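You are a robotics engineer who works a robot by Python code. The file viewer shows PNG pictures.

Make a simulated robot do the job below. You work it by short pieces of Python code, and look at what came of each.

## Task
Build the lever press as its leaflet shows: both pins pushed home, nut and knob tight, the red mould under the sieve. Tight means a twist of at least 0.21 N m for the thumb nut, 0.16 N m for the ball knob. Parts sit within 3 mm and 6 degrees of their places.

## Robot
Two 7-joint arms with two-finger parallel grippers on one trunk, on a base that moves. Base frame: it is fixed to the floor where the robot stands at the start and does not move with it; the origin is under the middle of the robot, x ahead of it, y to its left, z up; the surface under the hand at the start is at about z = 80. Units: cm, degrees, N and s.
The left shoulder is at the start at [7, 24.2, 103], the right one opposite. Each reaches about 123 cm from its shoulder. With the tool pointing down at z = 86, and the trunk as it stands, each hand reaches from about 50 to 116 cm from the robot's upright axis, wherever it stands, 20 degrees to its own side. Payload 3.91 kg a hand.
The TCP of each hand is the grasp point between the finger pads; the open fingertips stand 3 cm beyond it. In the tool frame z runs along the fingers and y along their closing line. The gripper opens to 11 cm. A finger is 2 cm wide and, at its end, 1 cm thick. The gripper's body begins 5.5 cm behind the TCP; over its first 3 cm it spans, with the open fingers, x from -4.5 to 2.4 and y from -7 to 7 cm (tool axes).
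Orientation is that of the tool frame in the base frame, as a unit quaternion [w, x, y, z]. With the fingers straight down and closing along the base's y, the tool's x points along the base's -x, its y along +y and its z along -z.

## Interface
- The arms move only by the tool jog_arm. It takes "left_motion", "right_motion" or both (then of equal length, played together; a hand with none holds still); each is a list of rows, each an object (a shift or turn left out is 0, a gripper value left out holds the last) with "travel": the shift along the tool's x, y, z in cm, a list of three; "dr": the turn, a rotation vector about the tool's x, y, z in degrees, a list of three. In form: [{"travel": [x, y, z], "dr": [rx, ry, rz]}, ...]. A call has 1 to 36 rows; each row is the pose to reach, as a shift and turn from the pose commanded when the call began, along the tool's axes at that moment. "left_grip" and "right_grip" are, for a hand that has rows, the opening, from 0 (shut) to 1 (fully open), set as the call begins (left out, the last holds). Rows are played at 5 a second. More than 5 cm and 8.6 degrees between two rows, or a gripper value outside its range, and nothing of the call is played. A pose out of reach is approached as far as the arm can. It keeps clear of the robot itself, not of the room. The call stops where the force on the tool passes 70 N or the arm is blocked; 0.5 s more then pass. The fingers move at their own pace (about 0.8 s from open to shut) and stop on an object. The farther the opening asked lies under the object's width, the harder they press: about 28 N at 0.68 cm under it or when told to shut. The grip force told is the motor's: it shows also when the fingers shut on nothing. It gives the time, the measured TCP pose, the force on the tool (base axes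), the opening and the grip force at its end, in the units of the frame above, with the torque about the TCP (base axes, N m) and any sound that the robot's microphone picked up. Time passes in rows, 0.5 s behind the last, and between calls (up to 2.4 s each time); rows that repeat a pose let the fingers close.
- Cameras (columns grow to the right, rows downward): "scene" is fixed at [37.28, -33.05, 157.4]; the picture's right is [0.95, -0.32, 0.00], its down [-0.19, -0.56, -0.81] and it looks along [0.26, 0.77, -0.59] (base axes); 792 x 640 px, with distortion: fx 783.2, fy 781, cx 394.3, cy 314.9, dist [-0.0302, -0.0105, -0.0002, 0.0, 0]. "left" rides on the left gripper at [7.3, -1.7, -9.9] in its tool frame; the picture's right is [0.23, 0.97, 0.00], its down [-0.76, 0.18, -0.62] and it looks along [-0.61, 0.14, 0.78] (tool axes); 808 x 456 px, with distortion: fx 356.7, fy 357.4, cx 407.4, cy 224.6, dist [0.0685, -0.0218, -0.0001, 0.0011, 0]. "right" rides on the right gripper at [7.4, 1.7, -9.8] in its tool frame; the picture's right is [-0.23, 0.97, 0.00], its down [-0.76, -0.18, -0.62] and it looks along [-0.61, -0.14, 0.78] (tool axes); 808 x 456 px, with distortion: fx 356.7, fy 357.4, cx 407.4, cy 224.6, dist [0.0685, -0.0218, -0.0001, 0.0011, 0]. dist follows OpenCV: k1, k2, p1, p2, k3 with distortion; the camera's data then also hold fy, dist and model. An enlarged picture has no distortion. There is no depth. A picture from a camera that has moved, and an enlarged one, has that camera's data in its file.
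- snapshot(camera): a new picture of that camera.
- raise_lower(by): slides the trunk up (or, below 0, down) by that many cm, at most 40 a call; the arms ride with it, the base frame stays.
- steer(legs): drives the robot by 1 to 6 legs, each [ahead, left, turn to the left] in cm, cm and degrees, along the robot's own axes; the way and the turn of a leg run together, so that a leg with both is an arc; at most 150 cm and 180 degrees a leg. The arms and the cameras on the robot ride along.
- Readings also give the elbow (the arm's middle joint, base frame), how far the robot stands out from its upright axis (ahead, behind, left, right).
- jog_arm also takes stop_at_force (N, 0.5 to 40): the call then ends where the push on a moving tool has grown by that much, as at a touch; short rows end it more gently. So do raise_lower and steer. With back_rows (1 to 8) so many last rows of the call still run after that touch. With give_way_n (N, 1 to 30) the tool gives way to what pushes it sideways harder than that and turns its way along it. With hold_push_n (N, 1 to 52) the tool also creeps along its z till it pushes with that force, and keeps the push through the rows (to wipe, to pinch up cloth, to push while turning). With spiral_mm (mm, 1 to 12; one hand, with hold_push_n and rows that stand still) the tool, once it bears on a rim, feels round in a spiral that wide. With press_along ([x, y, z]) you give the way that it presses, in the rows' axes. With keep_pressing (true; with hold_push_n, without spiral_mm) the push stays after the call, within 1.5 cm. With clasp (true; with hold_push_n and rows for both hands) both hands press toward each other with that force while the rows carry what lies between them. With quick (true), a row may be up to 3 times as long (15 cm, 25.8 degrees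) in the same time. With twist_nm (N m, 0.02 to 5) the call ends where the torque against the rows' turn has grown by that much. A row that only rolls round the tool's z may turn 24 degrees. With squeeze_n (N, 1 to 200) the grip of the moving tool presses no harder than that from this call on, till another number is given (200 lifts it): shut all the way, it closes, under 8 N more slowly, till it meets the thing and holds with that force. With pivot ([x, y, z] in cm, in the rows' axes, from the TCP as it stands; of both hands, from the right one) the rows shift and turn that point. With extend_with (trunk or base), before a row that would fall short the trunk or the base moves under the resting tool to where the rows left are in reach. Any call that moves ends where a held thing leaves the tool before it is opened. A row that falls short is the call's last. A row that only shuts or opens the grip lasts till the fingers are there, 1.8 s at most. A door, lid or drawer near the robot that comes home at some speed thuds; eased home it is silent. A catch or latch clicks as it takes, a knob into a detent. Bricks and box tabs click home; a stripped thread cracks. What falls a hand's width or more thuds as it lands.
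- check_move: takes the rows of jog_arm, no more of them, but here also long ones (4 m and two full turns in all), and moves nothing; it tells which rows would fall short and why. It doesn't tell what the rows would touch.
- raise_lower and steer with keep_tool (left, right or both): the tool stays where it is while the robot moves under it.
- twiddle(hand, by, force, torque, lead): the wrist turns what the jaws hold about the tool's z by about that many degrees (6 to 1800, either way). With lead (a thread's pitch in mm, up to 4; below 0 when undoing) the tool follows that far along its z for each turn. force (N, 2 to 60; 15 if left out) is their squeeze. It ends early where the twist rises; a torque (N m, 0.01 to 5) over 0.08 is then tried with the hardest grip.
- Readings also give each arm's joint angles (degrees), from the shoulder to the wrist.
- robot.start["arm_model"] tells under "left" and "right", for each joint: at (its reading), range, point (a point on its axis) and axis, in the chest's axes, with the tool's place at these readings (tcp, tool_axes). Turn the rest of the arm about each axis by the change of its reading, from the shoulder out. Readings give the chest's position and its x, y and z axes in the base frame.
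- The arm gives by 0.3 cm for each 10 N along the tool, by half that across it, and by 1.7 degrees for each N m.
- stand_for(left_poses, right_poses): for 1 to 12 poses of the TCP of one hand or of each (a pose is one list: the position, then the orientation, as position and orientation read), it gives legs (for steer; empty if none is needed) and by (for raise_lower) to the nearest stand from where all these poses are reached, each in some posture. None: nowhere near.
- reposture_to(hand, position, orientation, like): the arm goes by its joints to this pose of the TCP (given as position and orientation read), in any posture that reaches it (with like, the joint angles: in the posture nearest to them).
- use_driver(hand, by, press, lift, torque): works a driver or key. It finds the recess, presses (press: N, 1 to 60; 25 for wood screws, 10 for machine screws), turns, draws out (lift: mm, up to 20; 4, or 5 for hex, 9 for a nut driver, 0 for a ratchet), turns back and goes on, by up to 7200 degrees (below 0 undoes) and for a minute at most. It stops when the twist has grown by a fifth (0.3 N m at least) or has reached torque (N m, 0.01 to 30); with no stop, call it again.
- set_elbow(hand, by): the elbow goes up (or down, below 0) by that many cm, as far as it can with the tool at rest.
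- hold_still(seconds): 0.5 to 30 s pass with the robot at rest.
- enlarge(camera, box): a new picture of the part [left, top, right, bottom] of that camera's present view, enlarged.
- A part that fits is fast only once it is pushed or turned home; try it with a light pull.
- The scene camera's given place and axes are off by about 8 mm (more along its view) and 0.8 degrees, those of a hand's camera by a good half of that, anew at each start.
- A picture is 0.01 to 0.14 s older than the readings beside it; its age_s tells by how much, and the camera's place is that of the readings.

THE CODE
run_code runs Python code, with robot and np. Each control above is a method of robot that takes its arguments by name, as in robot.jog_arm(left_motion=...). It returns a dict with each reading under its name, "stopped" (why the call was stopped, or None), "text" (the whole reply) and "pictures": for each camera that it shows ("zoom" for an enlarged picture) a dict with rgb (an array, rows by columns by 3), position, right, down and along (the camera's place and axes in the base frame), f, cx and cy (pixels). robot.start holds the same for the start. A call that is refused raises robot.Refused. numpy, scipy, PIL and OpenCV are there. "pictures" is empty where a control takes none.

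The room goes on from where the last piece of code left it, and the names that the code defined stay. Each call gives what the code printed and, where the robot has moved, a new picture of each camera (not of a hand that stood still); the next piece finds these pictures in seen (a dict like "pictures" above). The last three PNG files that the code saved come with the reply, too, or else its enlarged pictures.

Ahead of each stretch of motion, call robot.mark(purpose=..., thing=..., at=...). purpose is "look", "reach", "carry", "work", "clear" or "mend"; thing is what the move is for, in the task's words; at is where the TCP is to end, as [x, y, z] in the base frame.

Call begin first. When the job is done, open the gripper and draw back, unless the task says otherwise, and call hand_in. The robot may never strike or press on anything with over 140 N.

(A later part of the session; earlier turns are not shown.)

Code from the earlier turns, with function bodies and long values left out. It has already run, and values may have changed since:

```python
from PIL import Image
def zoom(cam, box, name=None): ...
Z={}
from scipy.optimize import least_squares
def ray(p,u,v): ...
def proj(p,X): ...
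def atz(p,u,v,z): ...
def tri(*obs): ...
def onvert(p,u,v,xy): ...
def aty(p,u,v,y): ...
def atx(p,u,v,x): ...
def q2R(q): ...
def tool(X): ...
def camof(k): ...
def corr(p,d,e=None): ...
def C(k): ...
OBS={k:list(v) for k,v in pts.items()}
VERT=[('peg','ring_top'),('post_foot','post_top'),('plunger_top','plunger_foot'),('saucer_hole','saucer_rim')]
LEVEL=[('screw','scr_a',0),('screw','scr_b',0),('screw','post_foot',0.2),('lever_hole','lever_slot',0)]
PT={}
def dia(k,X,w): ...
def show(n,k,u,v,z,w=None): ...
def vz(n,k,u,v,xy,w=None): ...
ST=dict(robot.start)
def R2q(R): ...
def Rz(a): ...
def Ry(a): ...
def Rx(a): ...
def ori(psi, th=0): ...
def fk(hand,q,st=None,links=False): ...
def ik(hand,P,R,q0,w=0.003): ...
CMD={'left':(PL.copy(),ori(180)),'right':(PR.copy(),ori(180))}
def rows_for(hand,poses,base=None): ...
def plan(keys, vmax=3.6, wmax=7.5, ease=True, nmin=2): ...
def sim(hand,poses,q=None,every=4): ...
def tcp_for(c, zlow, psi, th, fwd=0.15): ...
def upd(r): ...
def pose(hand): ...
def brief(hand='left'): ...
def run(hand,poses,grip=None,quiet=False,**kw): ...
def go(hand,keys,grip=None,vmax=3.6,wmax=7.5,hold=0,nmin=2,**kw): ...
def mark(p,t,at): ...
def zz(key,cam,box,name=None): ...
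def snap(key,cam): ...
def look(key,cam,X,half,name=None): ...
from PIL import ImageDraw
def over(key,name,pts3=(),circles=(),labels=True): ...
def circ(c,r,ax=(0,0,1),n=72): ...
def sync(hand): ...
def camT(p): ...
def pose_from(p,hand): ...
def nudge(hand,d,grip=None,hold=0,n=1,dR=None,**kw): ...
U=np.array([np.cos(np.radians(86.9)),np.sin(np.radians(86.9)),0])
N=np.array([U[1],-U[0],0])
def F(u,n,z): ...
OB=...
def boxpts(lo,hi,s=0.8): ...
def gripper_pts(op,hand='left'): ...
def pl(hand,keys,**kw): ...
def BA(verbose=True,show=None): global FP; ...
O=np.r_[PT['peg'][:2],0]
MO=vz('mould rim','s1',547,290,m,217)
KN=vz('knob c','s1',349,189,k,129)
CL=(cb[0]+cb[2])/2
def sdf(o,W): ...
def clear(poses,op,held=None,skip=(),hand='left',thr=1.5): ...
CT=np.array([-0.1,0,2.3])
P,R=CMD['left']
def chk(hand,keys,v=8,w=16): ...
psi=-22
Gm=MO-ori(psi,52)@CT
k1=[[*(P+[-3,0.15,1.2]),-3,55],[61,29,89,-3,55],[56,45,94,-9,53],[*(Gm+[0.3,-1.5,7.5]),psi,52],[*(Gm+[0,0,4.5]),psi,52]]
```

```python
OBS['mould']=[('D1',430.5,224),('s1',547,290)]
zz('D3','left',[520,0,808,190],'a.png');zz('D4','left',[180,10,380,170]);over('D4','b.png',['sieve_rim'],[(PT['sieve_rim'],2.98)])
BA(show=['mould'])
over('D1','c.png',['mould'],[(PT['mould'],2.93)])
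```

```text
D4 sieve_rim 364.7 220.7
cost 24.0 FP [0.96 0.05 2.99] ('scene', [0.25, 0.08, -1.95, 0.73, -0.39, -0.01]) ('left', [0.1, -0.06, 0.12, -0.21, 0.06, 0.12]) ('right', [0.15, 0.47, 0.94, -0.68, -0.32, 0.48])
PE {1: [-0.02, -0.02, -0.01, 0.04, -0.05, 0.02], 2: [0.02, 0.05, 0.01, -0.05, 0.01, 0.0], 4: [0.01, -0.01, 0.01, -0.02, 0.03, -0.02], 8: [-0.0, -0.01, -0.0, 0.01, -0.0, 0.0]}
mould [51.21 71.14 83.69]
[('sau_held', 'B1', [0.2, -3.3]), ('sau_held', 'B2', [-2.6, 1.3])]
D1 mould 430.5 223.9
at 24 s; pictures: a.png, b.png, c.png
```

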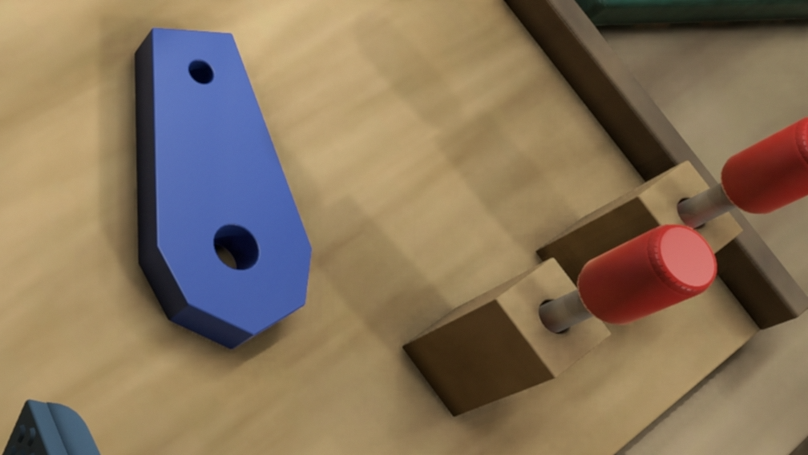

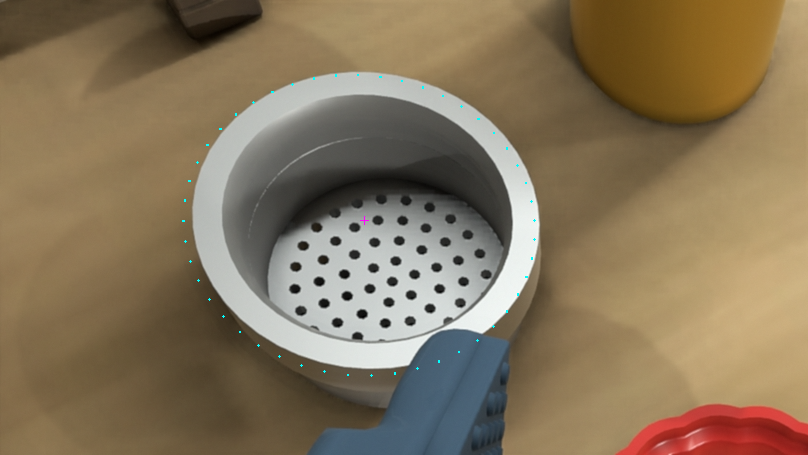

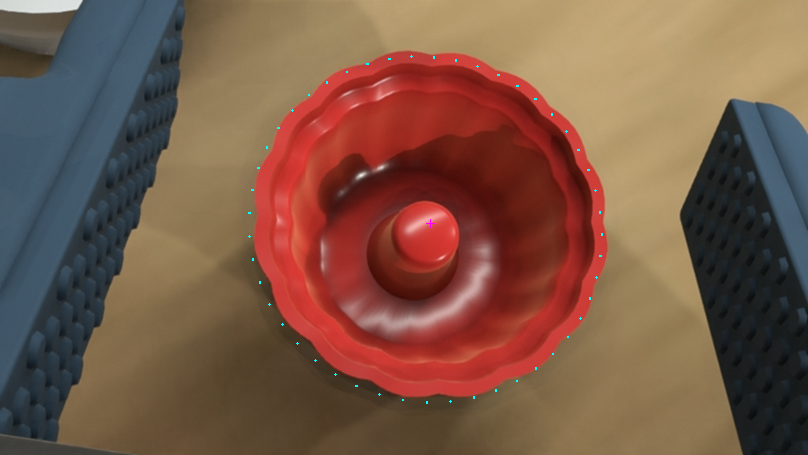

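```python
from scipy.ndimage import map_coordinates, gaussian_filter
def edges(key,c,r,ax=(0,0,1),rng=9,arc=None,n=90,pref=0.0):
    p=C(key);im=gaussian_filter(Z[key]['rgb'].astype(float),(1,1,0));H,W=im.shape[:2]
    uv=proj(p,circ(c,r,ax,n));cen=uv.mean(0);t=np.roll(uv,-1,0)-np.roll(uv,1,0);nr=np.c_[t[:,1],-t[:,0]];nr/=np.linalg.norm(nr,axis=1)[:,None]
    if np.mean(np.sum(nr*(uv-cen),1))<0: nr=-nr
    s=np.arange(-rng,rng+.01,.25);out=[]
    for a,b in zip(uv,nr):
        ang=np.degrees(np.arctan2(-(a-cen)[1],(a-cen)[0]))%360
        if arc and not any((ang-a0)%360<=(a1-a0)%360 for a0,a1 in arc): continue
        q=a+s[:,None]*b
        if q[:,0].min()<1 or q[:,1].min()<1 or q[:,0].max()>W-2 or q[:,1].max()>H-2: continue
        v=np.stack([map_coordinates(im[...,k],[q[:,1],q[:,0]],order=1) for k in range(3)],1)
        g=np.linalg.norm(np.gradient(v,axis=0),axis=1);i=np.argmax(g*(1+pref*s/rng))
        if 1<i<len(s)-2 and g[i]>0.6: out.append(q[i])
    return np.array(out)
def fitcirc(views,c,r,ax=(0,0,1),free='xyzr',rng=9,name=None,it=3,pref=0.0):
    # views: {key: arc list or None}
    c=np.array(c,float);ax=np.array(ax,float);idx=['xyzr'.index(f) for f in free];x=np.r_[c,r]
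    for k in range(it):
        E={key:edges(key,x[:3],x[3],ax,rng if k==0 else max(3,rng/2),arc,pref=pref) for key,arc in views.items()}
        RY={key:[ray(C(key),u,v) for u,v in E[key]] for key in E}
        def res(y):
            z=x.copy();z[idx]=y;out=[]
            for key in E:
                o=RY[key][0][0];D=np.array([d for _,d in RY[key]]);t=((z[:3]-o)@ax)/(D@ax);X=o+D*t[:,None]
                out+=list(np.linalg.norm(X-z[:3],axis=1)-z[3])
            return np.array(out)
        s=least_squares(res,x[idx],loss='cauchy',f_scale=0.02);x[idx]=s.x
    print('circle',x.round(3).tolist(),'mad %.3f'%np.median(np.abs(s.fun)),len(s.fun))
    if name:
        ims=[]
        for key in views:
            over(key,name,[x[:3]],[(x[:3],x[3],ax)]);im=Image.open(name).copy();d=ImageDraw.Draw(im)
            for u,v in E[key]: d.point([u,v],fill=(255,255,0))
            uv=proj(C(key),circ(x[:3],x[3],ax));lo=np.maximum(uv.min(0)-40,0);hi=np.minimum(uv.max(0)+40,im.size)
            ims.append(im.crop((*lo.astype(int),*hi.astype(int))))
        o=Image.new('RGB',(sum(i.width for i in ims),max(i.height for i in ims)));w=0
        for i in ims: o.paste(i,(w,0));w+=i.width
        o.save(name)
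    return x[:3],x[3]
def addobs(n,keys,X):
    OBS[n]=[o for o in OBS.get(n,[]) if o[0] not in keys]+[(k,*proj(C(k),X)[0]) for k in keys]
del OBS['mould'];del OBS['sau_held'];del OBS['sau_held_hole']
MO,r_=fitcirc({'D1':None,'s1':[(-20,200)]},PT['mould'],2.93,name='a.png')
SV,r_=fitcirc({'D4':[(0,200)],'s2':[(-10,190)],'A2':[(30,130)],'l2':[(200,60)]},PT['sieve_rim'],2.95,name='b.png')
OBS['blue_small'].append(('D3',201,72));OBS['blue_big']=[('D3',236.5,246.5),('s3',305,164)]
OBS['pin1']=[('D3',686,258),('s3',192,208)];OBS['blk1']=[('D3',556,316),('s3',201,307)];VERT.append(('pin1','blk1'));LEVEL.append(('blue_big','blue_small',0))
addobs('sieve_rim',['D4','s2','l2'],SV)
BA(show=['blue_small','blue_big','pin1','blk1','sieve_rim'])
```

```text
circle [51.247, 71.066, 83.775, 2.926] mad 0.026 144
circle [58.813, 76.113, 83.564, 2.971] mad 0.020 181
cost 18.6 FP [0.96 0.05 2.97] ('scene', [0.35, 0.1, -1.86, 0.74, -0.43, -0.0]) ('left', [0.09, -0.04, 0.08, -0.17, 0.07, 0.11]) ('right', [0.15, 0.49, 0.91, -0.66, -0.31, 0.48])
PE {1: [-0.02, -0.03, -0.0, 0.04, -0.05, 0.03], 2: [0.02, 0.04, 0.0, -0.04, 0.02, 0.0], 4: [0.02, 0.01, 0.01, -0.0, 0.04, -0.02], 8: [-0.01, -0.0, 0.0, -0.0, -0.02, 0.0]}
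blue_small [61.44 56.14 81.92]
blue_big [56.03 56.99 81.92]
pin1 [51.88 50.25 86.92]
blk1 [51.88 50.24 83.91]
sieve_rim [58.81 76.14 83.56]
[]
at 24 s; pictures: a.png, b.png
```

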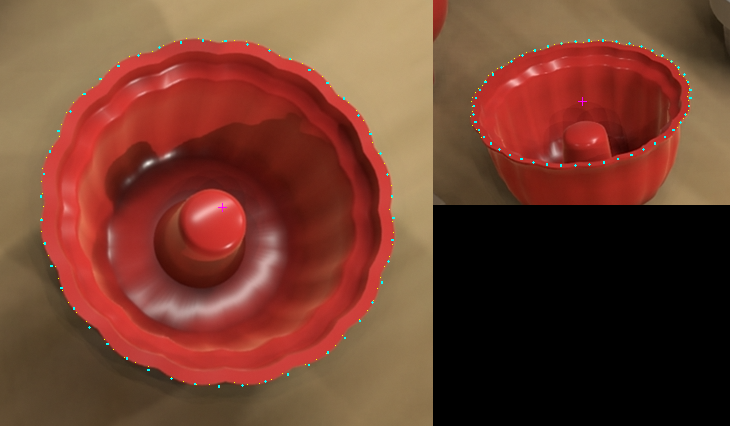

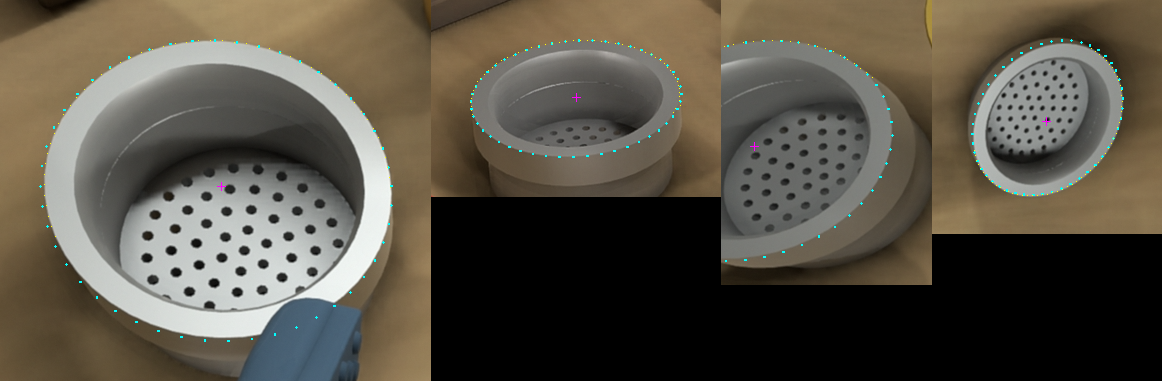

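```python
OB['mould']=('c',MO,2.98,81,83.8)
CT=np.array([0.0,0,2.2]);Gm=MO-ori(psi,52)@CT
def sync(hand):
    P,R=pose(hand);p=robot.snapshot(camera=hand)['pictures'][hand];P2,R2=pose_from(p,hand)
    if np.linalg.norm(P2-P)<0.5: P=(P+P2)/2
    CMD[hand]=(P,R)
sync('left')
k=[[*(Gm+[0,0,2.5]),psi,52],[*Gm,psi,52]];clear(pl('left',k,vmax=1),6.9,skip=('floor',))
go('left',k,vmax=1.8)
nudge('left',[0,0,0],grip=0.0,hold=3,squeeze_n=10)
look('E1','left',MO,150,'a.png');look('E2','scene',MO,55,'b.png')
```

```text
clear {'finger/mould': (0.47, 3), 'finger/knob': (1.25, 5), 'rail/knob': (1.29, 5)} of 6
t 24.9 stopped None | P [49.64 71.48 85.08] dP [ 0.   -0.24 -0.05] dR [-0.33 -0.28  0.19] | F [0.1, -1.1, 0.5] M [0.01, -0.01, 0.0] open 6.92 0.0 | q [-10.1, 127.3, -34.8, 106.9, 50.4, 24.3, -125.0] elbow [0.55, 68.63, 132.77]
  > ["left joints allow a turn about the tool's z of: [130.0, -310.0]"]
t 27.0 stopped None | P [49.65 71.47 85.06] dP [ 0.01 -0.25 -0.07] dR [-0.15  0.1   0.25] | F [-0.5, 0.3, -0.6] M [-0.03, -0.01, 0.0] open 5.82 8.1 | q [-10.3, 127.5, -34.8, 106.8, 50.2, 24.3, -124.7] elbow [0.53, 68.67, 133.0]
  > ["left joints allow a turn about the tool's z of: [130.0, -310.0]"]
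at 27 s; pictures: scene, left, a.png, b.png
```

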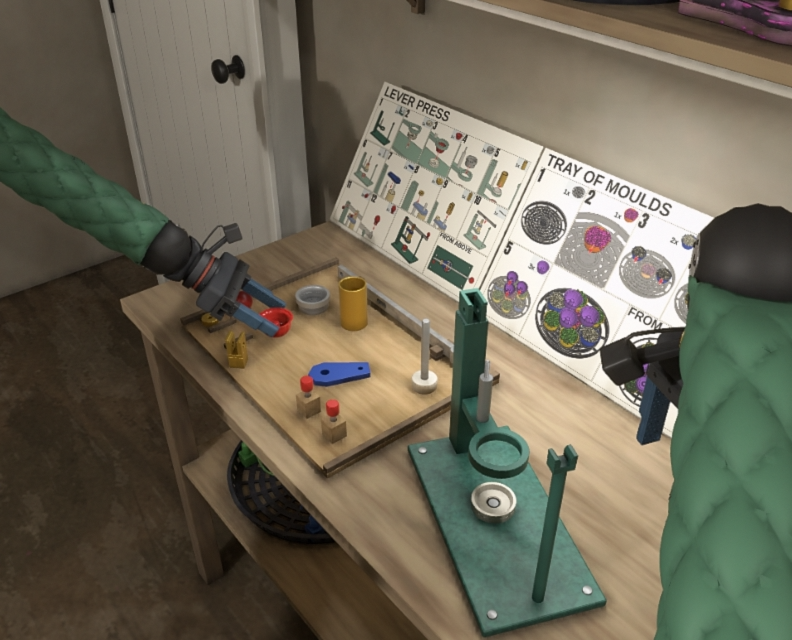

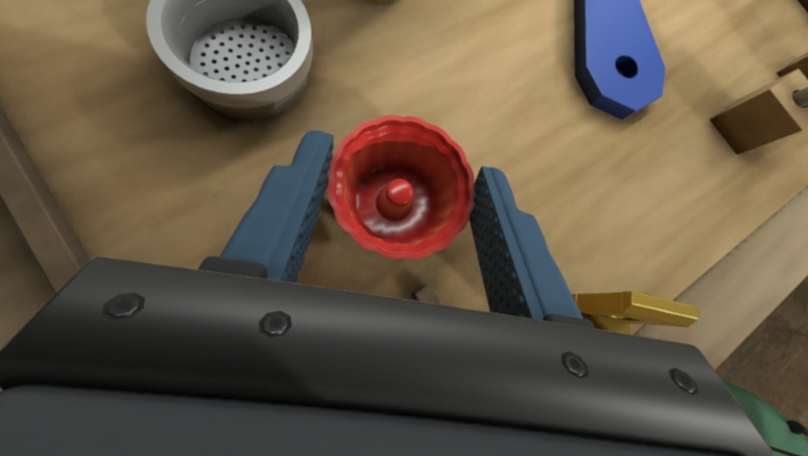

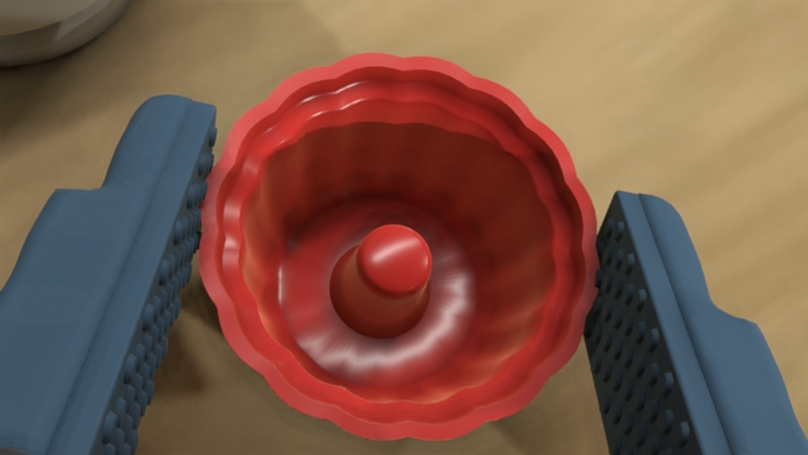

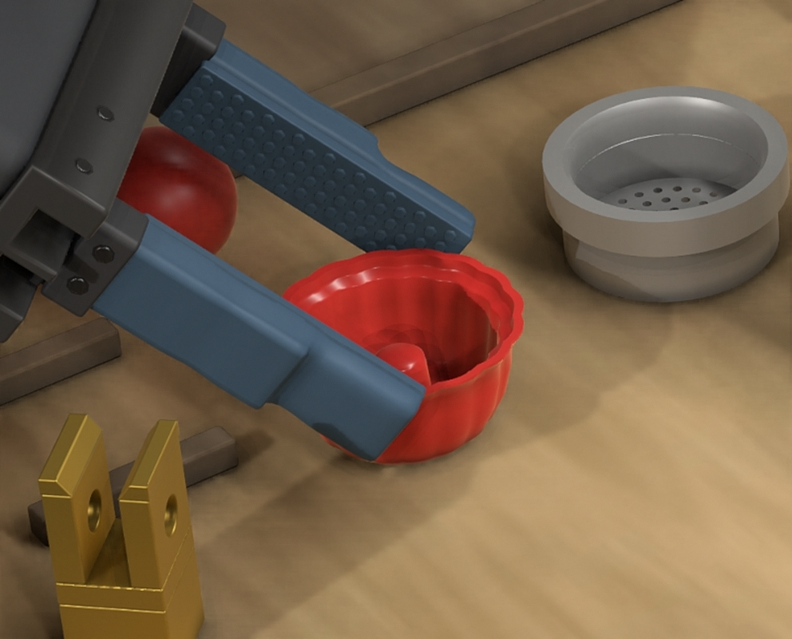

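```python
sync('left');P,R=CMD['left']
held=(np.vstack([circ(MO,2.97,n=24),circ(MO-[0,0,2.7],2.0,n=24)])-P)@R
OB.pop('mould');OB['saucer']=('c',O,2.8,81,82.45)
Gp=np.r_[O[:2],83.75+1.85]-ori(-3,52)@CT;print(Gp)
keys=[[*(P+[0.1,-0.1,4]),psi,52],[51,67,93,-19,52],[57,45,94,-9,52],[60.5,30,90.5,-3,52],[63.5,25.5,87.4,-3,52]]
clear(pl('left',keys+[[*Gp,-3,52]],vmax=1.5),5.82,held,skip=('floor',));chk('left',keys+[[*Gp,-3,52]])
mark('carry','red mould onto the saucer',Gp-[0,0,0.9])
go('left',keys,vmax=3.2)
P,R=pose('left');X=P+R@CT
look('F1','left',X,170,'a.png');look('F2','scene',X+[2,0,-1],60,'b.png')
```

```text
[68.08 25.12 86.95]
clear {'held/saucer': (0.5, 41), 'finger/ring': (0.78, 41), 'finger/arm1': (1.18, 41), 'rail/ring': (1.36, 41)} of 42
9 every row is in reach
t 31.3 stopped None | P [63.33 25.52 87.36] dP [-0.17  0.02 -0.04] dR [-0.1  -0.46 -0.23] | F [0.4, -0.1, 0.3] M [0.03, 0.0, -0.01] open 5.79 7.7 | q [-49.5, 134.1, 35.5, 124.1, 34.4, -47.1, -77.0] elbow [23.84, 61.43, 126.4]
  > ["left joints allow a turn about the tool's z of: [110.0, -260.0]"]
at 31 s; pictures: scene, left, a.png, b.png
```

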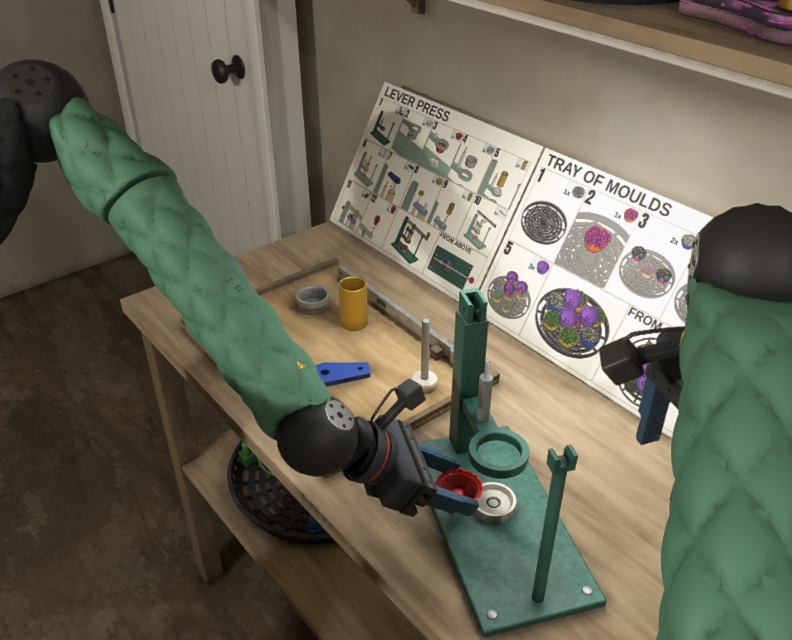

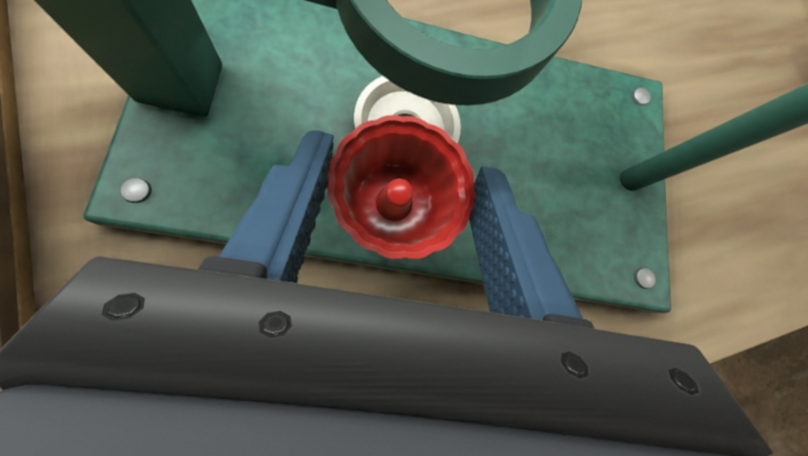

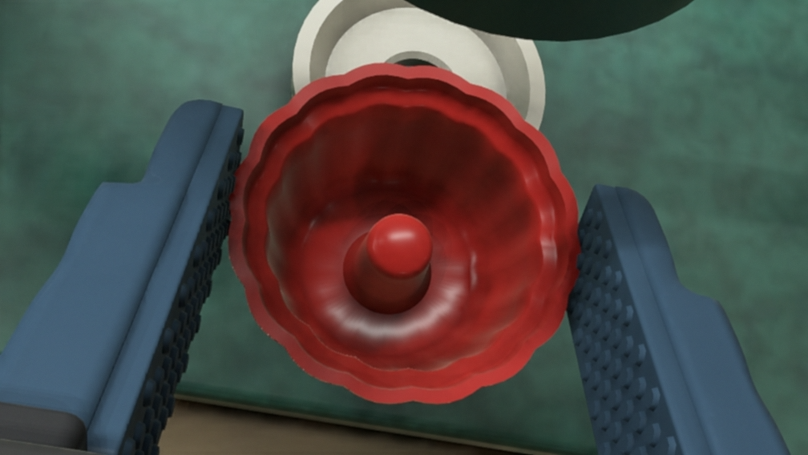

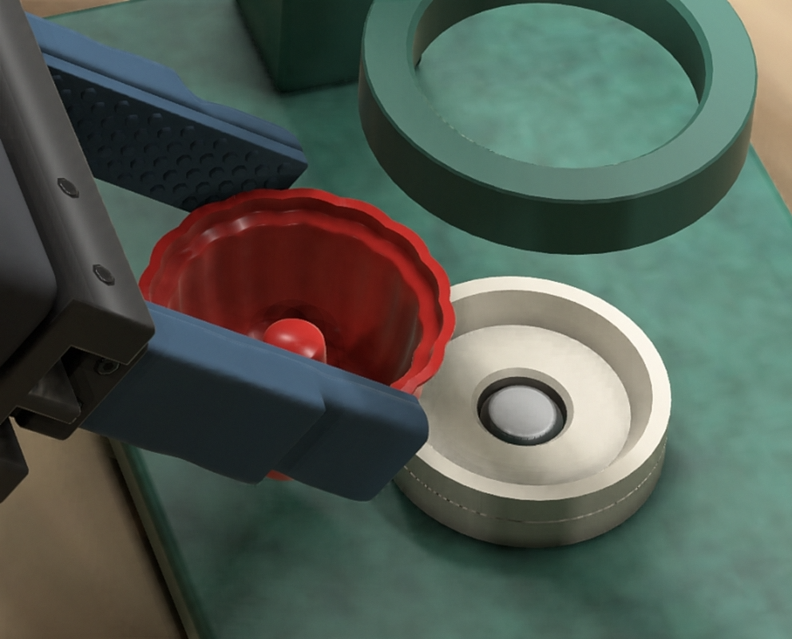

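```python
Xm,_=fitcirc({'F1':None,'F2':[(-40,170)]},X,2.93,name='c.png',rng=14)
Xs,_=fitcirc({'D2':[(0,180)],'F2':[(-10,100)],'F1':[(0,50),(130,185)]},F(0,0,82.45),2.78)
sync('left');P,R=CMD['left']
d=np.r_[(Xs-Xm)[:2],85.6-Xm[2]];print(d)
run('left',[(P+d*a,R) for a in (0.25,0.6,0.88,1)])
look('F3','scene',Xm+d,50);snap('F4','left')
Xm2,_=fitcirc({'F3':[(-50,40),(130,175)]},Xm+d,2.93,free='xy',name='a.png',rng=14);print(Xm2-Xs)
over('F3','b.png',[Xm+d],[(Xm+d,2.93)])
```

```text
circle [65.021, 25.338, 86.189, 2.914] mad 0.022 141
circle [69.706, 24.849, 82.756, 2.789] mad 0.005 88
[ 4.68 -0.49 -0.59]
t 32.3 stopped None | P [68.14 25.03 87.03] dP [0.08 0.06 0.24] dR [ 0.16  0.1  -0.05] | F [-0.3, -0.5, 0.0] M [0.01, -0.01, 0.0] open 5.79 8.3 | q [-51.9, 137.3, 36.5, 117.8, 36.1, -43.8, -78.0] elbow [26.27, 59.3, 126.19]
  > ["left joints allow a turn about the tool's z of: [100.0, -260.0]"]
circle [69.705, 24.921, 85.6, 2.93] mad 0.028 28
[-0.    0.07  2.84]
at 32 s; pictures: scene, left, c.png, a.png, b.png
```

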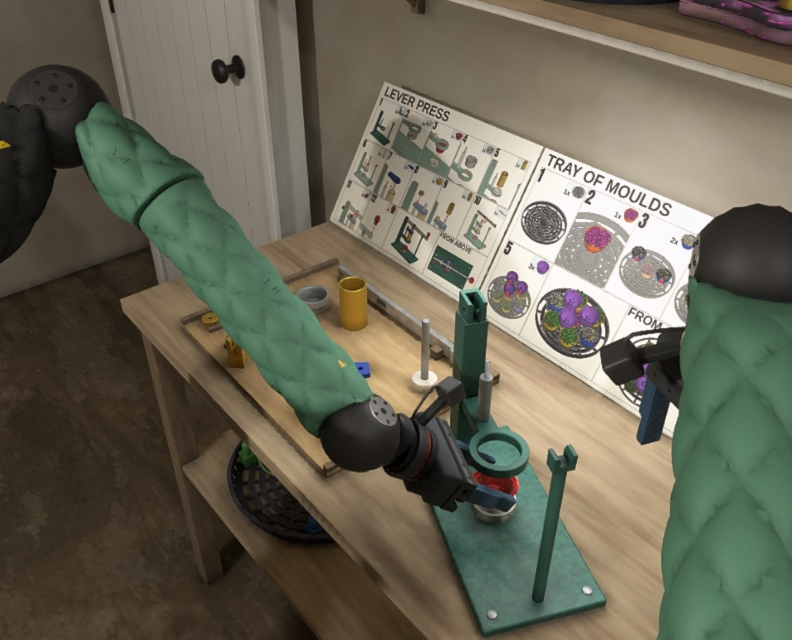

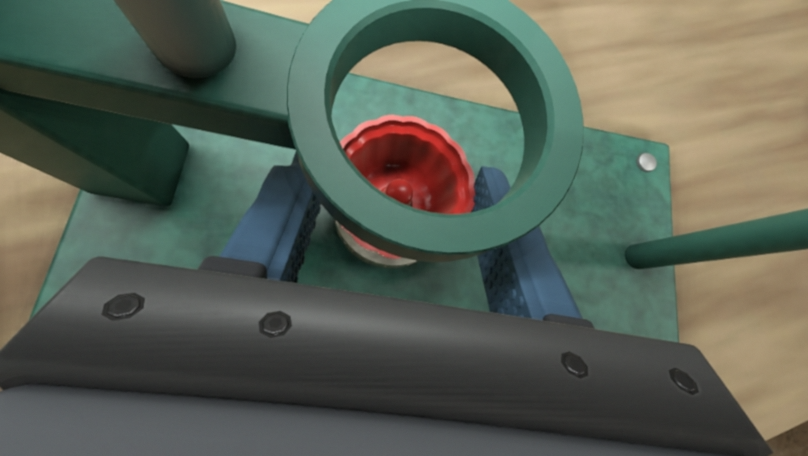

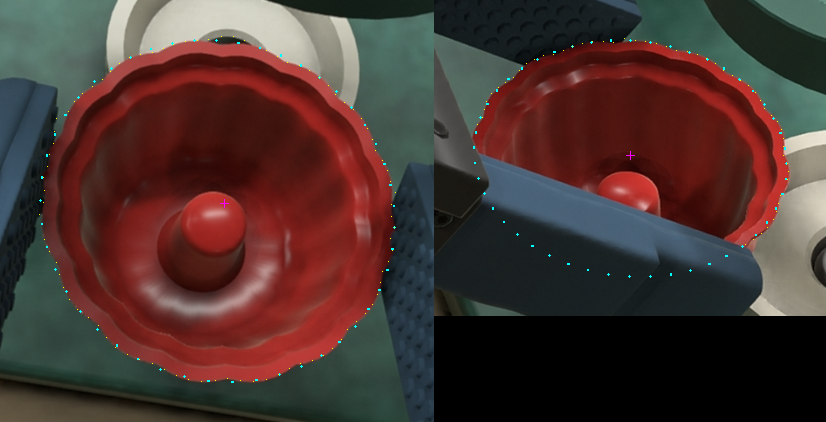

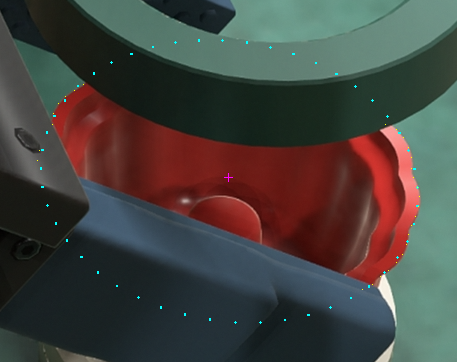

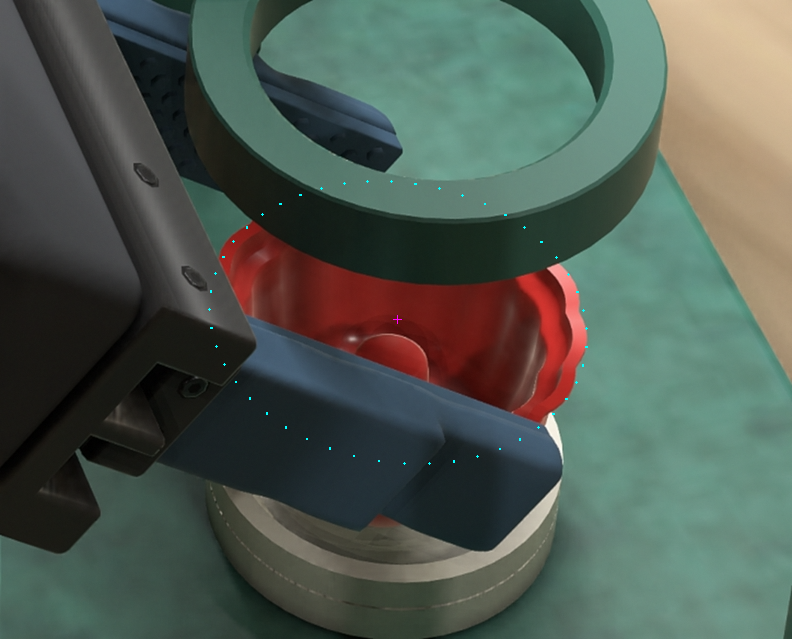

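```python
P,R=CMD['left']
run('left',[(P+np.array([0,-0.03,z]),R) for z in (-0.25,-0.5,-0.7,-0.9,-1.05,-1.2,-1.35)],stop_at_force=3)
look('F5','scene',F(0,0,84),50,'a.png')
```

```text
t 33.8 stopped stopped in row 5 (left hand): the force on the tool changed by as much as was asked; the commanded pose now lies on the row's line, as far along as the tool got | P [68.08 25.04 86.16] dP [0.02 0.1  0.72] dR [ 0.16  0.1  -0.05] | F [-0.5, -0.5, 0.1] M [-0.01, -0.05, 0.0] open 5.79 7.8 | q [-52.6, 137.3, 36.5, 117.8, 35.0, -44.0, -77.2] elbow [26.79, 59.26, 125.53]
  > ["left joints allow a turn about the tool's z of: [110.0, -260.0]", "stopped in row 5 (left hand): the force on the tool changed by as much as was asked; the commanded pose now lies on the row's line, as far along as the tool got"]
at 34 s; pictures: scene, left, a.png
```

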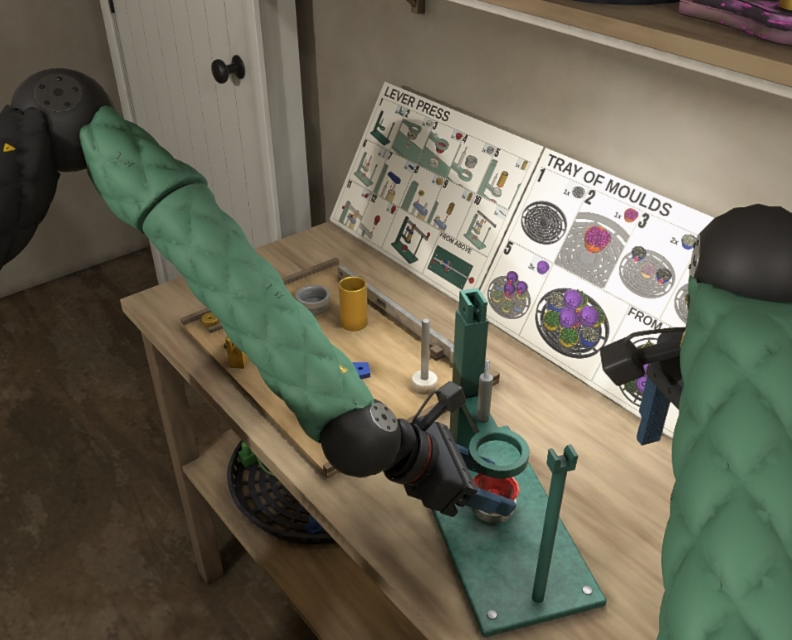

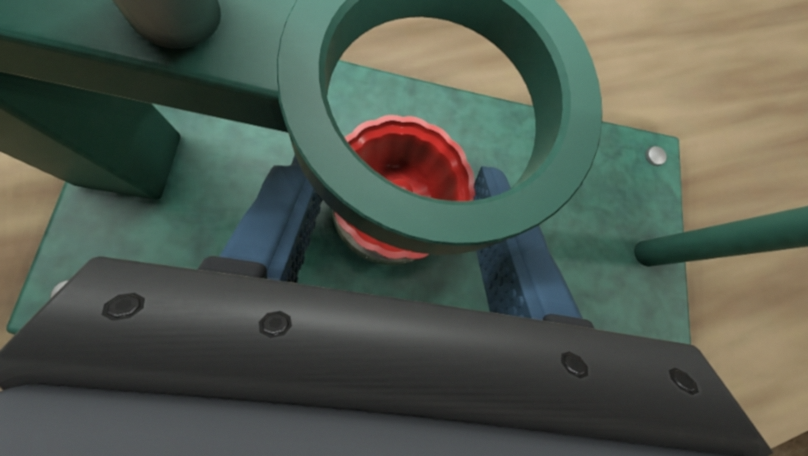

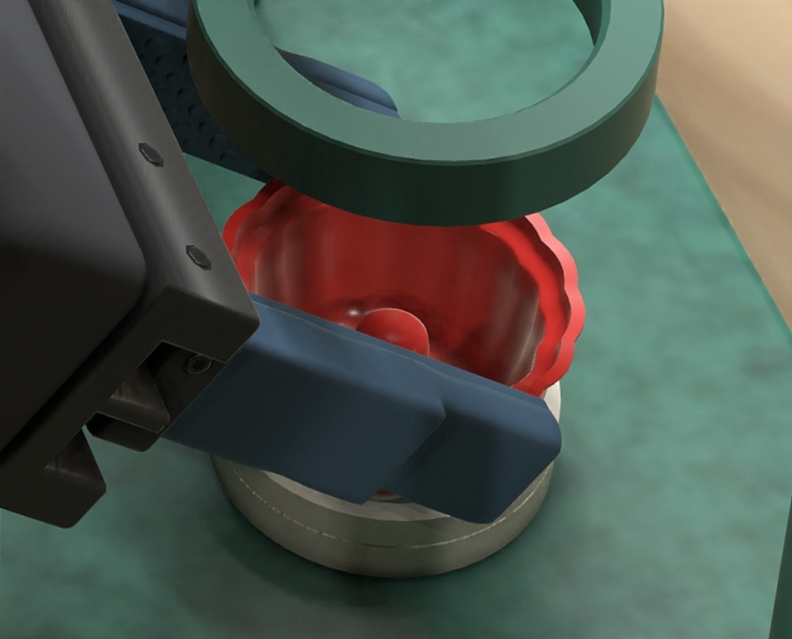

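```python
SV=PT['sieve_rim'].copy()
for n,u,v in [('stud top',439,485),('stud shoulder',431,575)]:
    o,dv=ray(C('s5'),u,v);t=np.dot(O-o,N)/np.dot(dv,N);X=o+t*dv;print(n,X,'u',np.dot(X-O,U))
for n,u,v in [('col fork top',281,91),('col fork top',384,74),('col fork',437,153),('col shoulder',306,284),('col shoulder',441,260),('slot floor',376,268)]:
    for nn in ((-1.2,) if u<300 else (-1.5,) if u<310 else (0,) if u==376 else (1.5,) if u==441 else (1.2,)):
        o,dv=ray(C('s5'),u,v);t=(np.dot(O-o,N)+nn)/np.dot(dv,N);X=o+t*dv;print(n,X,'u',np.dot(X-O,U))
OB['mould']=('c',O,2.98,82.5,84.75)
Gs=tcp_for(SV,82.75,60,15,fwd=-0.5);print(Gs)
CS=ori(60,15).T@(SV-Gs)
Gp=F(0,0,83.55+8.6)-ori(87,15)@CS
clear([(Gs,ori(60,15))],7.2,skip=('floor',));clear([(Gp+[0,0,z],ori(87,15)) for z in (0,2,4,8)],7.0,thr=2.5)
```

```text
stud top [ 70.1   30.45 100.61] u 5.431915958157858
stud shoulder [70.1  30.48 98.14] u 5.461546893673698
col fork top [ 69.3   37.81 106.05] u 12.738237776747015
col fork top [ 71.7   37.81 105.98] u 12.870274401444943
col fork [ 71.53  34.62 106.01] u 9.67347605390182
col shoulder [ 68.84  34.95 103.01] u 9.85405318955697
col shoulder [ 71.83  34.64 103.16] u 9.708256338023592
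slot floor [ 70.33  34.68 103.27] u 9.666602115057296
[58.65 75.87 85.91]
clear {'finger/barrel': (1.01, 0), 'finger/sieve': (0.55, 0)} of 1
clear {'finger/ring': (0.14, 0)} of 4
at 34 s; pictures: none, as the robot has not moved
```

```python
STUD=F(5.45,0,100.6)
OB['stud']=('c',STUD,0.9,91,98.2);OB['stud2']=('c',STUD,0.3,91,100.7);OB['column']=('b',F(11.25,0,0),86.9,1.6,1.6,81,106.1)
ps=78;Gs=tcp_for(SV,82.75,ps,15,fwd=-0.5);CS=ori(ps,15).T@(SV-Gs)
clear([(Gs,ori(ps,15))],7.2,skip=('floor',),thr=2)
sync('left');P,R=CMD['left']
k1=[[*(P+[-4,0.2,0.8]),-3,52],[60.5,28,90,-3,52],[57,45,96,15,45],[57,66,97,60,24],[*(Gs+[0,0,6.5]),ps,15],[*(Gs+[0,0,4.0]),ps,15]]
clear(pl('left',k1,vmax=1.5),7.0,skip=('floor',));chk('left',k1)
mark('clear','red mould',P+[-4,0.2,0.8])
run('left',[(P,R)]*2,grip=0.635,quiet=True)
mark('reach','grey sieve',Gs)
go('left',k1,vmax=3.4)
look('G1','left',SV,130);look('G2','scene',F(0,0,84),50,'b.png');snap('G0','left')
X,_=fitcirc({'G1':[(0,180)]},SV,2.97,free='xy',name='a.png',rng=14)
```

```text
clear {'finger/barrel': (1.48, 0), 'finger/sieve': (0.56, 0), 'rail/barrel': (1.8, 0)} of 1
clear {'finger/saucer': (1.29, 0), 'finger/mould': (0.32, 0)} of 44
10 every row is in reach
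  > ["left joints allow a turn about the tool's z of: [110.0, -260.0]"]
t 39.3 stopped None | P [58.66 75.83 89.77] dP [-0.08 -0.01 -0.14] dR [-0.09  0.29 -0.09] | F [-0.9, 0.4, 0.6] M [-0.01, -0.02, 0.0] open 7.01 0.1 | q [-31.2, 118.3, 13.2, 88.2, 100.0, -69.9, -91.7] elbow [8.81, 71.56, 123.59]
  > ["left joints allow a turn about the tool's z of: [80.0, -280.0]"]
circle [58.793, 76.043, 83.556, 2.97] mad 0.004 43
at 39 s; pictures: scene, left, b.png, a.png
```

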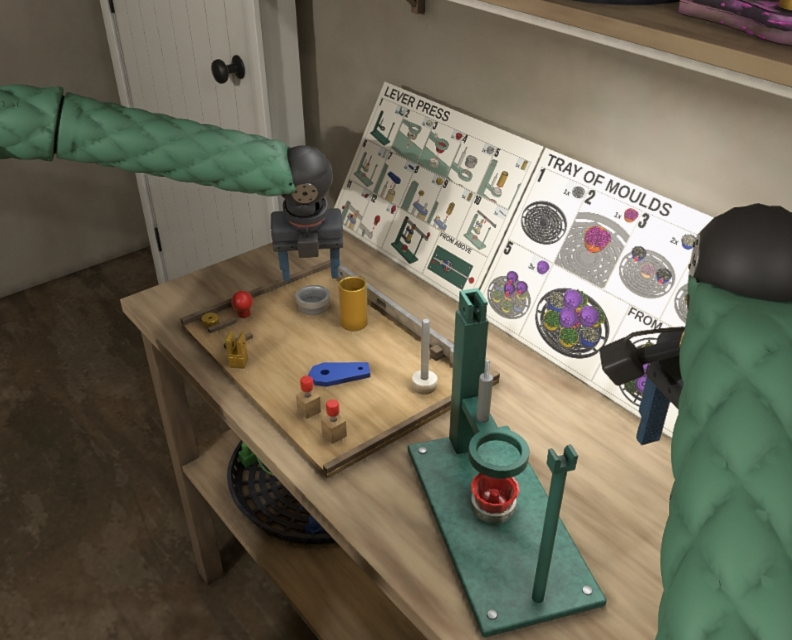

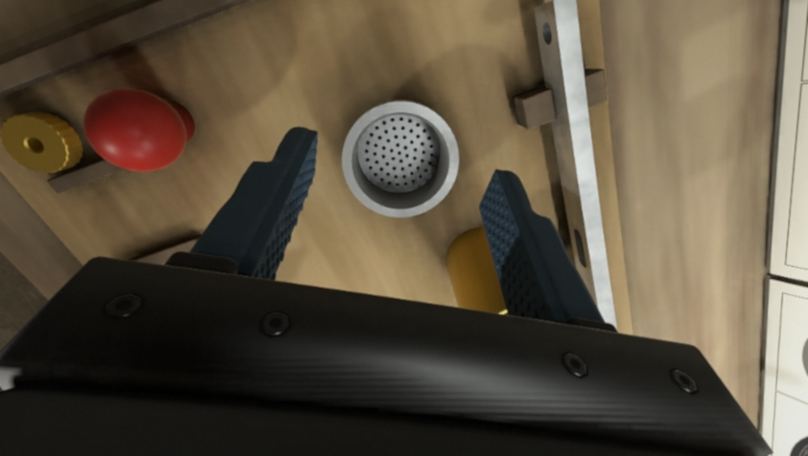

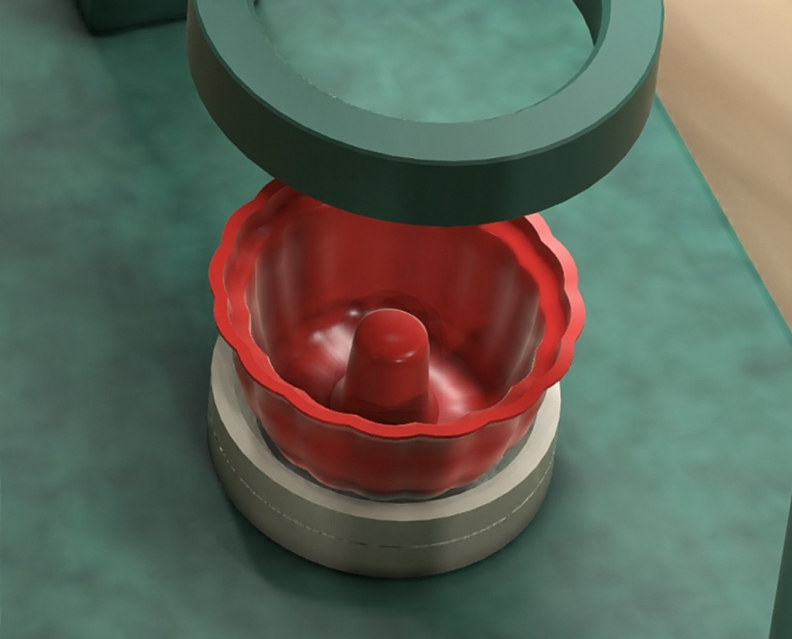

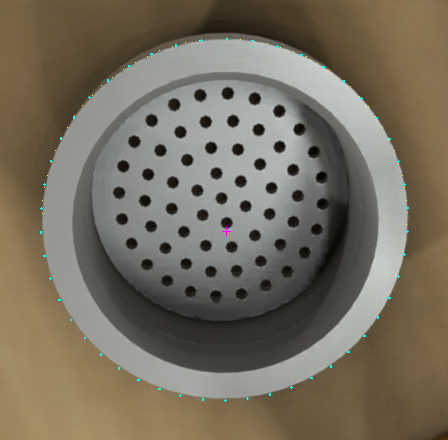

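```python
zz('G3','left',[0,70,210,190],'a.png')
SV=(SV+X)/2;SV[2]=83.55
Gs=SV-ori(ps,15)@CS
sync('left')
go('left',[[*Gs,ps,15]],vmax=1.6)
nudge('left',[0,0,0],grip=0.0,hold=2,squeeze_n=20)
look('G4','left',SV,140);look('G5','scene',SV,50)
X,_=fitcirc({'G4':[(20,160),(215,325)]},SV,2.97,free='xy',name='b.png',rng=14)
over('G5','c.png',[X],[(X,2.97)])
```

```text
t 40.4 stopped None | P [58.78 75.76 85.92] dP [ 0.04 -0.03  0.02] dR [ 0.09 -0.31  0.  ] | F [-1.1, 0.9, 0.1] M [-0.03, -0.02, -0.02] open 7.01 0.0 | q [-34.2, 117.8, 13.2, 88.9, 98.3, -66.5, -89.9] elbow [9.99, 71.9, 122.68]
  > ["left joints allow a turn about the tool's z of: [80.0, -280.0]"]
t 42.8 stopped None | P [58.79 75.83 86.02] dP [0.05 0.04 0.12] dR [-0.14 -0.1   0.44] | F [-0.9, 0.5, 0.7] M [-0.01, -0.03, 0.0] open 5.83 16.8 | q [-34.1, 117.8, 13.2, 88.8, 98.6, -66.8, -89.7] elbow [9.99, 71.9, 122.68]
  > ["left joints allow a turn about the tool's z of: [80.0, -280.0]"]
circle [58.781, 76.097, 83.55, 2.97] mad 0.016 55
at 43 s; pictures: scene, left, a.png, b.png, c.png
```

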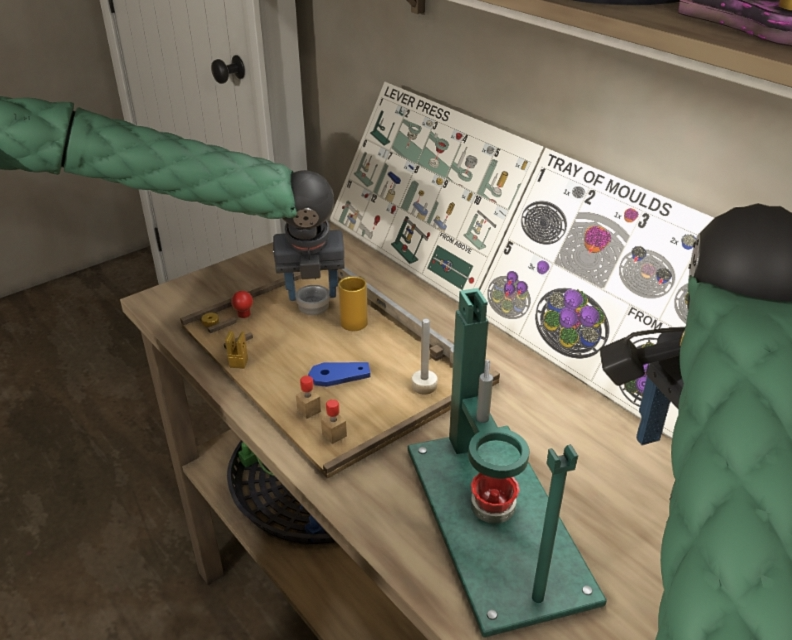

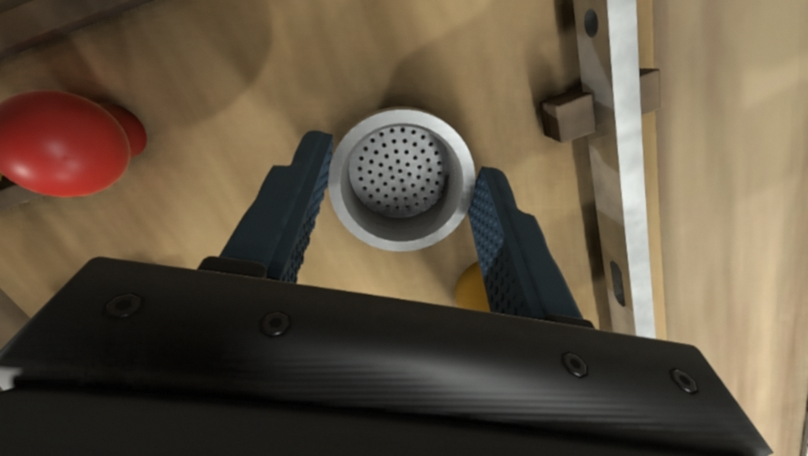

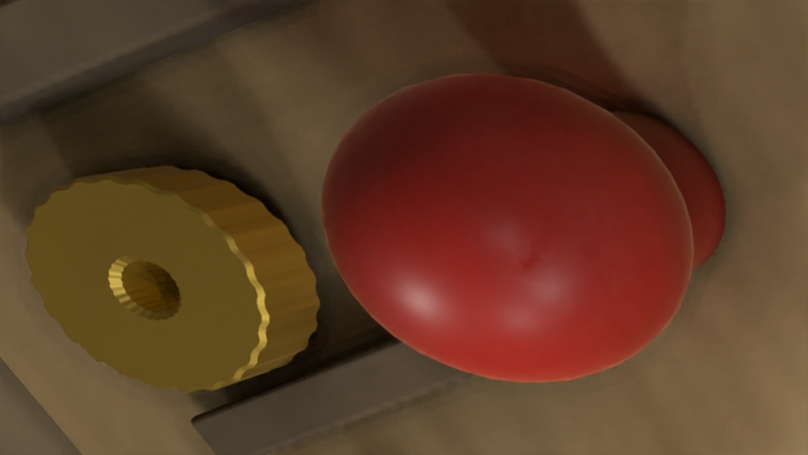

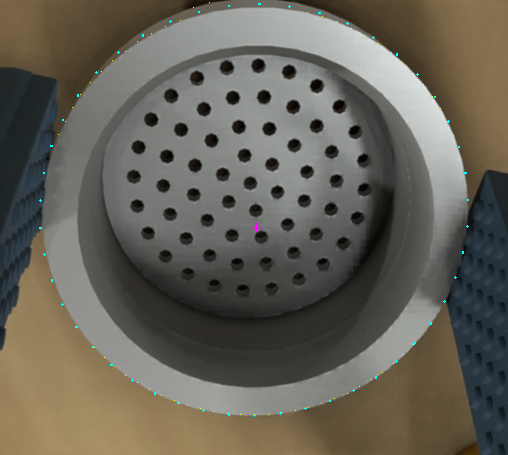

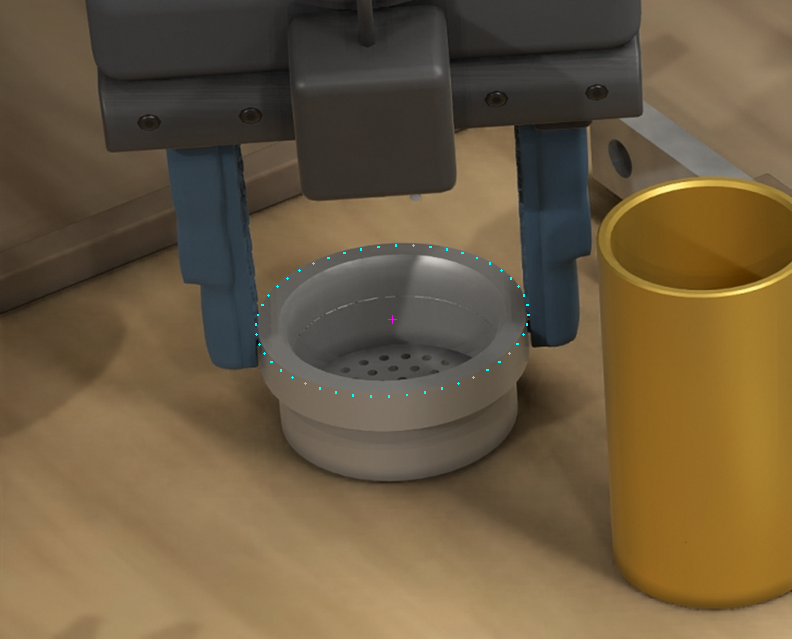

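```python
sync('left');P,R=CMD['left'];CS=R.T@(SV-P);print(CS)
held=(np.vstack([circ(SV,2.97,n=24),circ(SV-[0,0,2.55],2.63,n=24)])-P)@R
OB.pop('sieve')
Gp=F(0,0,91.2+2.55+0.7)-ori(87,15)@CS
keys=[[*(P+[-0.3,0,5]),ps,15],[57,69,96,80,15],[57.5,45,100,85,15],[60.5,28,100,87,15],[*(Gp+[-2.5,0,1.8]),87,15],[*Gp,87,15]]
clear(pl('left',keys,vmax=1.5),5.85,held,skip=('floor',),thr=2);chk('left',keys)
mark('carry','grey sieve into the ring',Gp-[0,0,2.3])
go('left',keys,vmax=3.3)
P,R=pose('left');X=P+R@CS
look('H1','left',X,170,'a.png');look('H2','scene',X+[0,0,-1],50,'b.png')
```

```text
[-0.36 -0.02  2.42]
clear {'held/stud': (1.59, 45), 'held/ring': (0.69, 45), 'held/arm1': (0.97, 45)} of 46
10 every row is in reach
t 48.4 stopped None | P [69.55 24.62 96.49] dP [-0.26 -0.13 -0.39] dR [-0.05 -0.06 -0.28] | F [-0.2, -1.3, -2.1] M [0.0, 0.01, 0.01] open 5.83 17.8 | q [-55.5, 146.1, 53.1, 92.6, 106.8, -84.7, -45.5] elbow [31.41, 52.11, 127.39]
  > ["left joints allow a turn about the tool's z of: [120.0, -210.0]"]
at 48 s; pictures: scene, left, a.png, b.png
```

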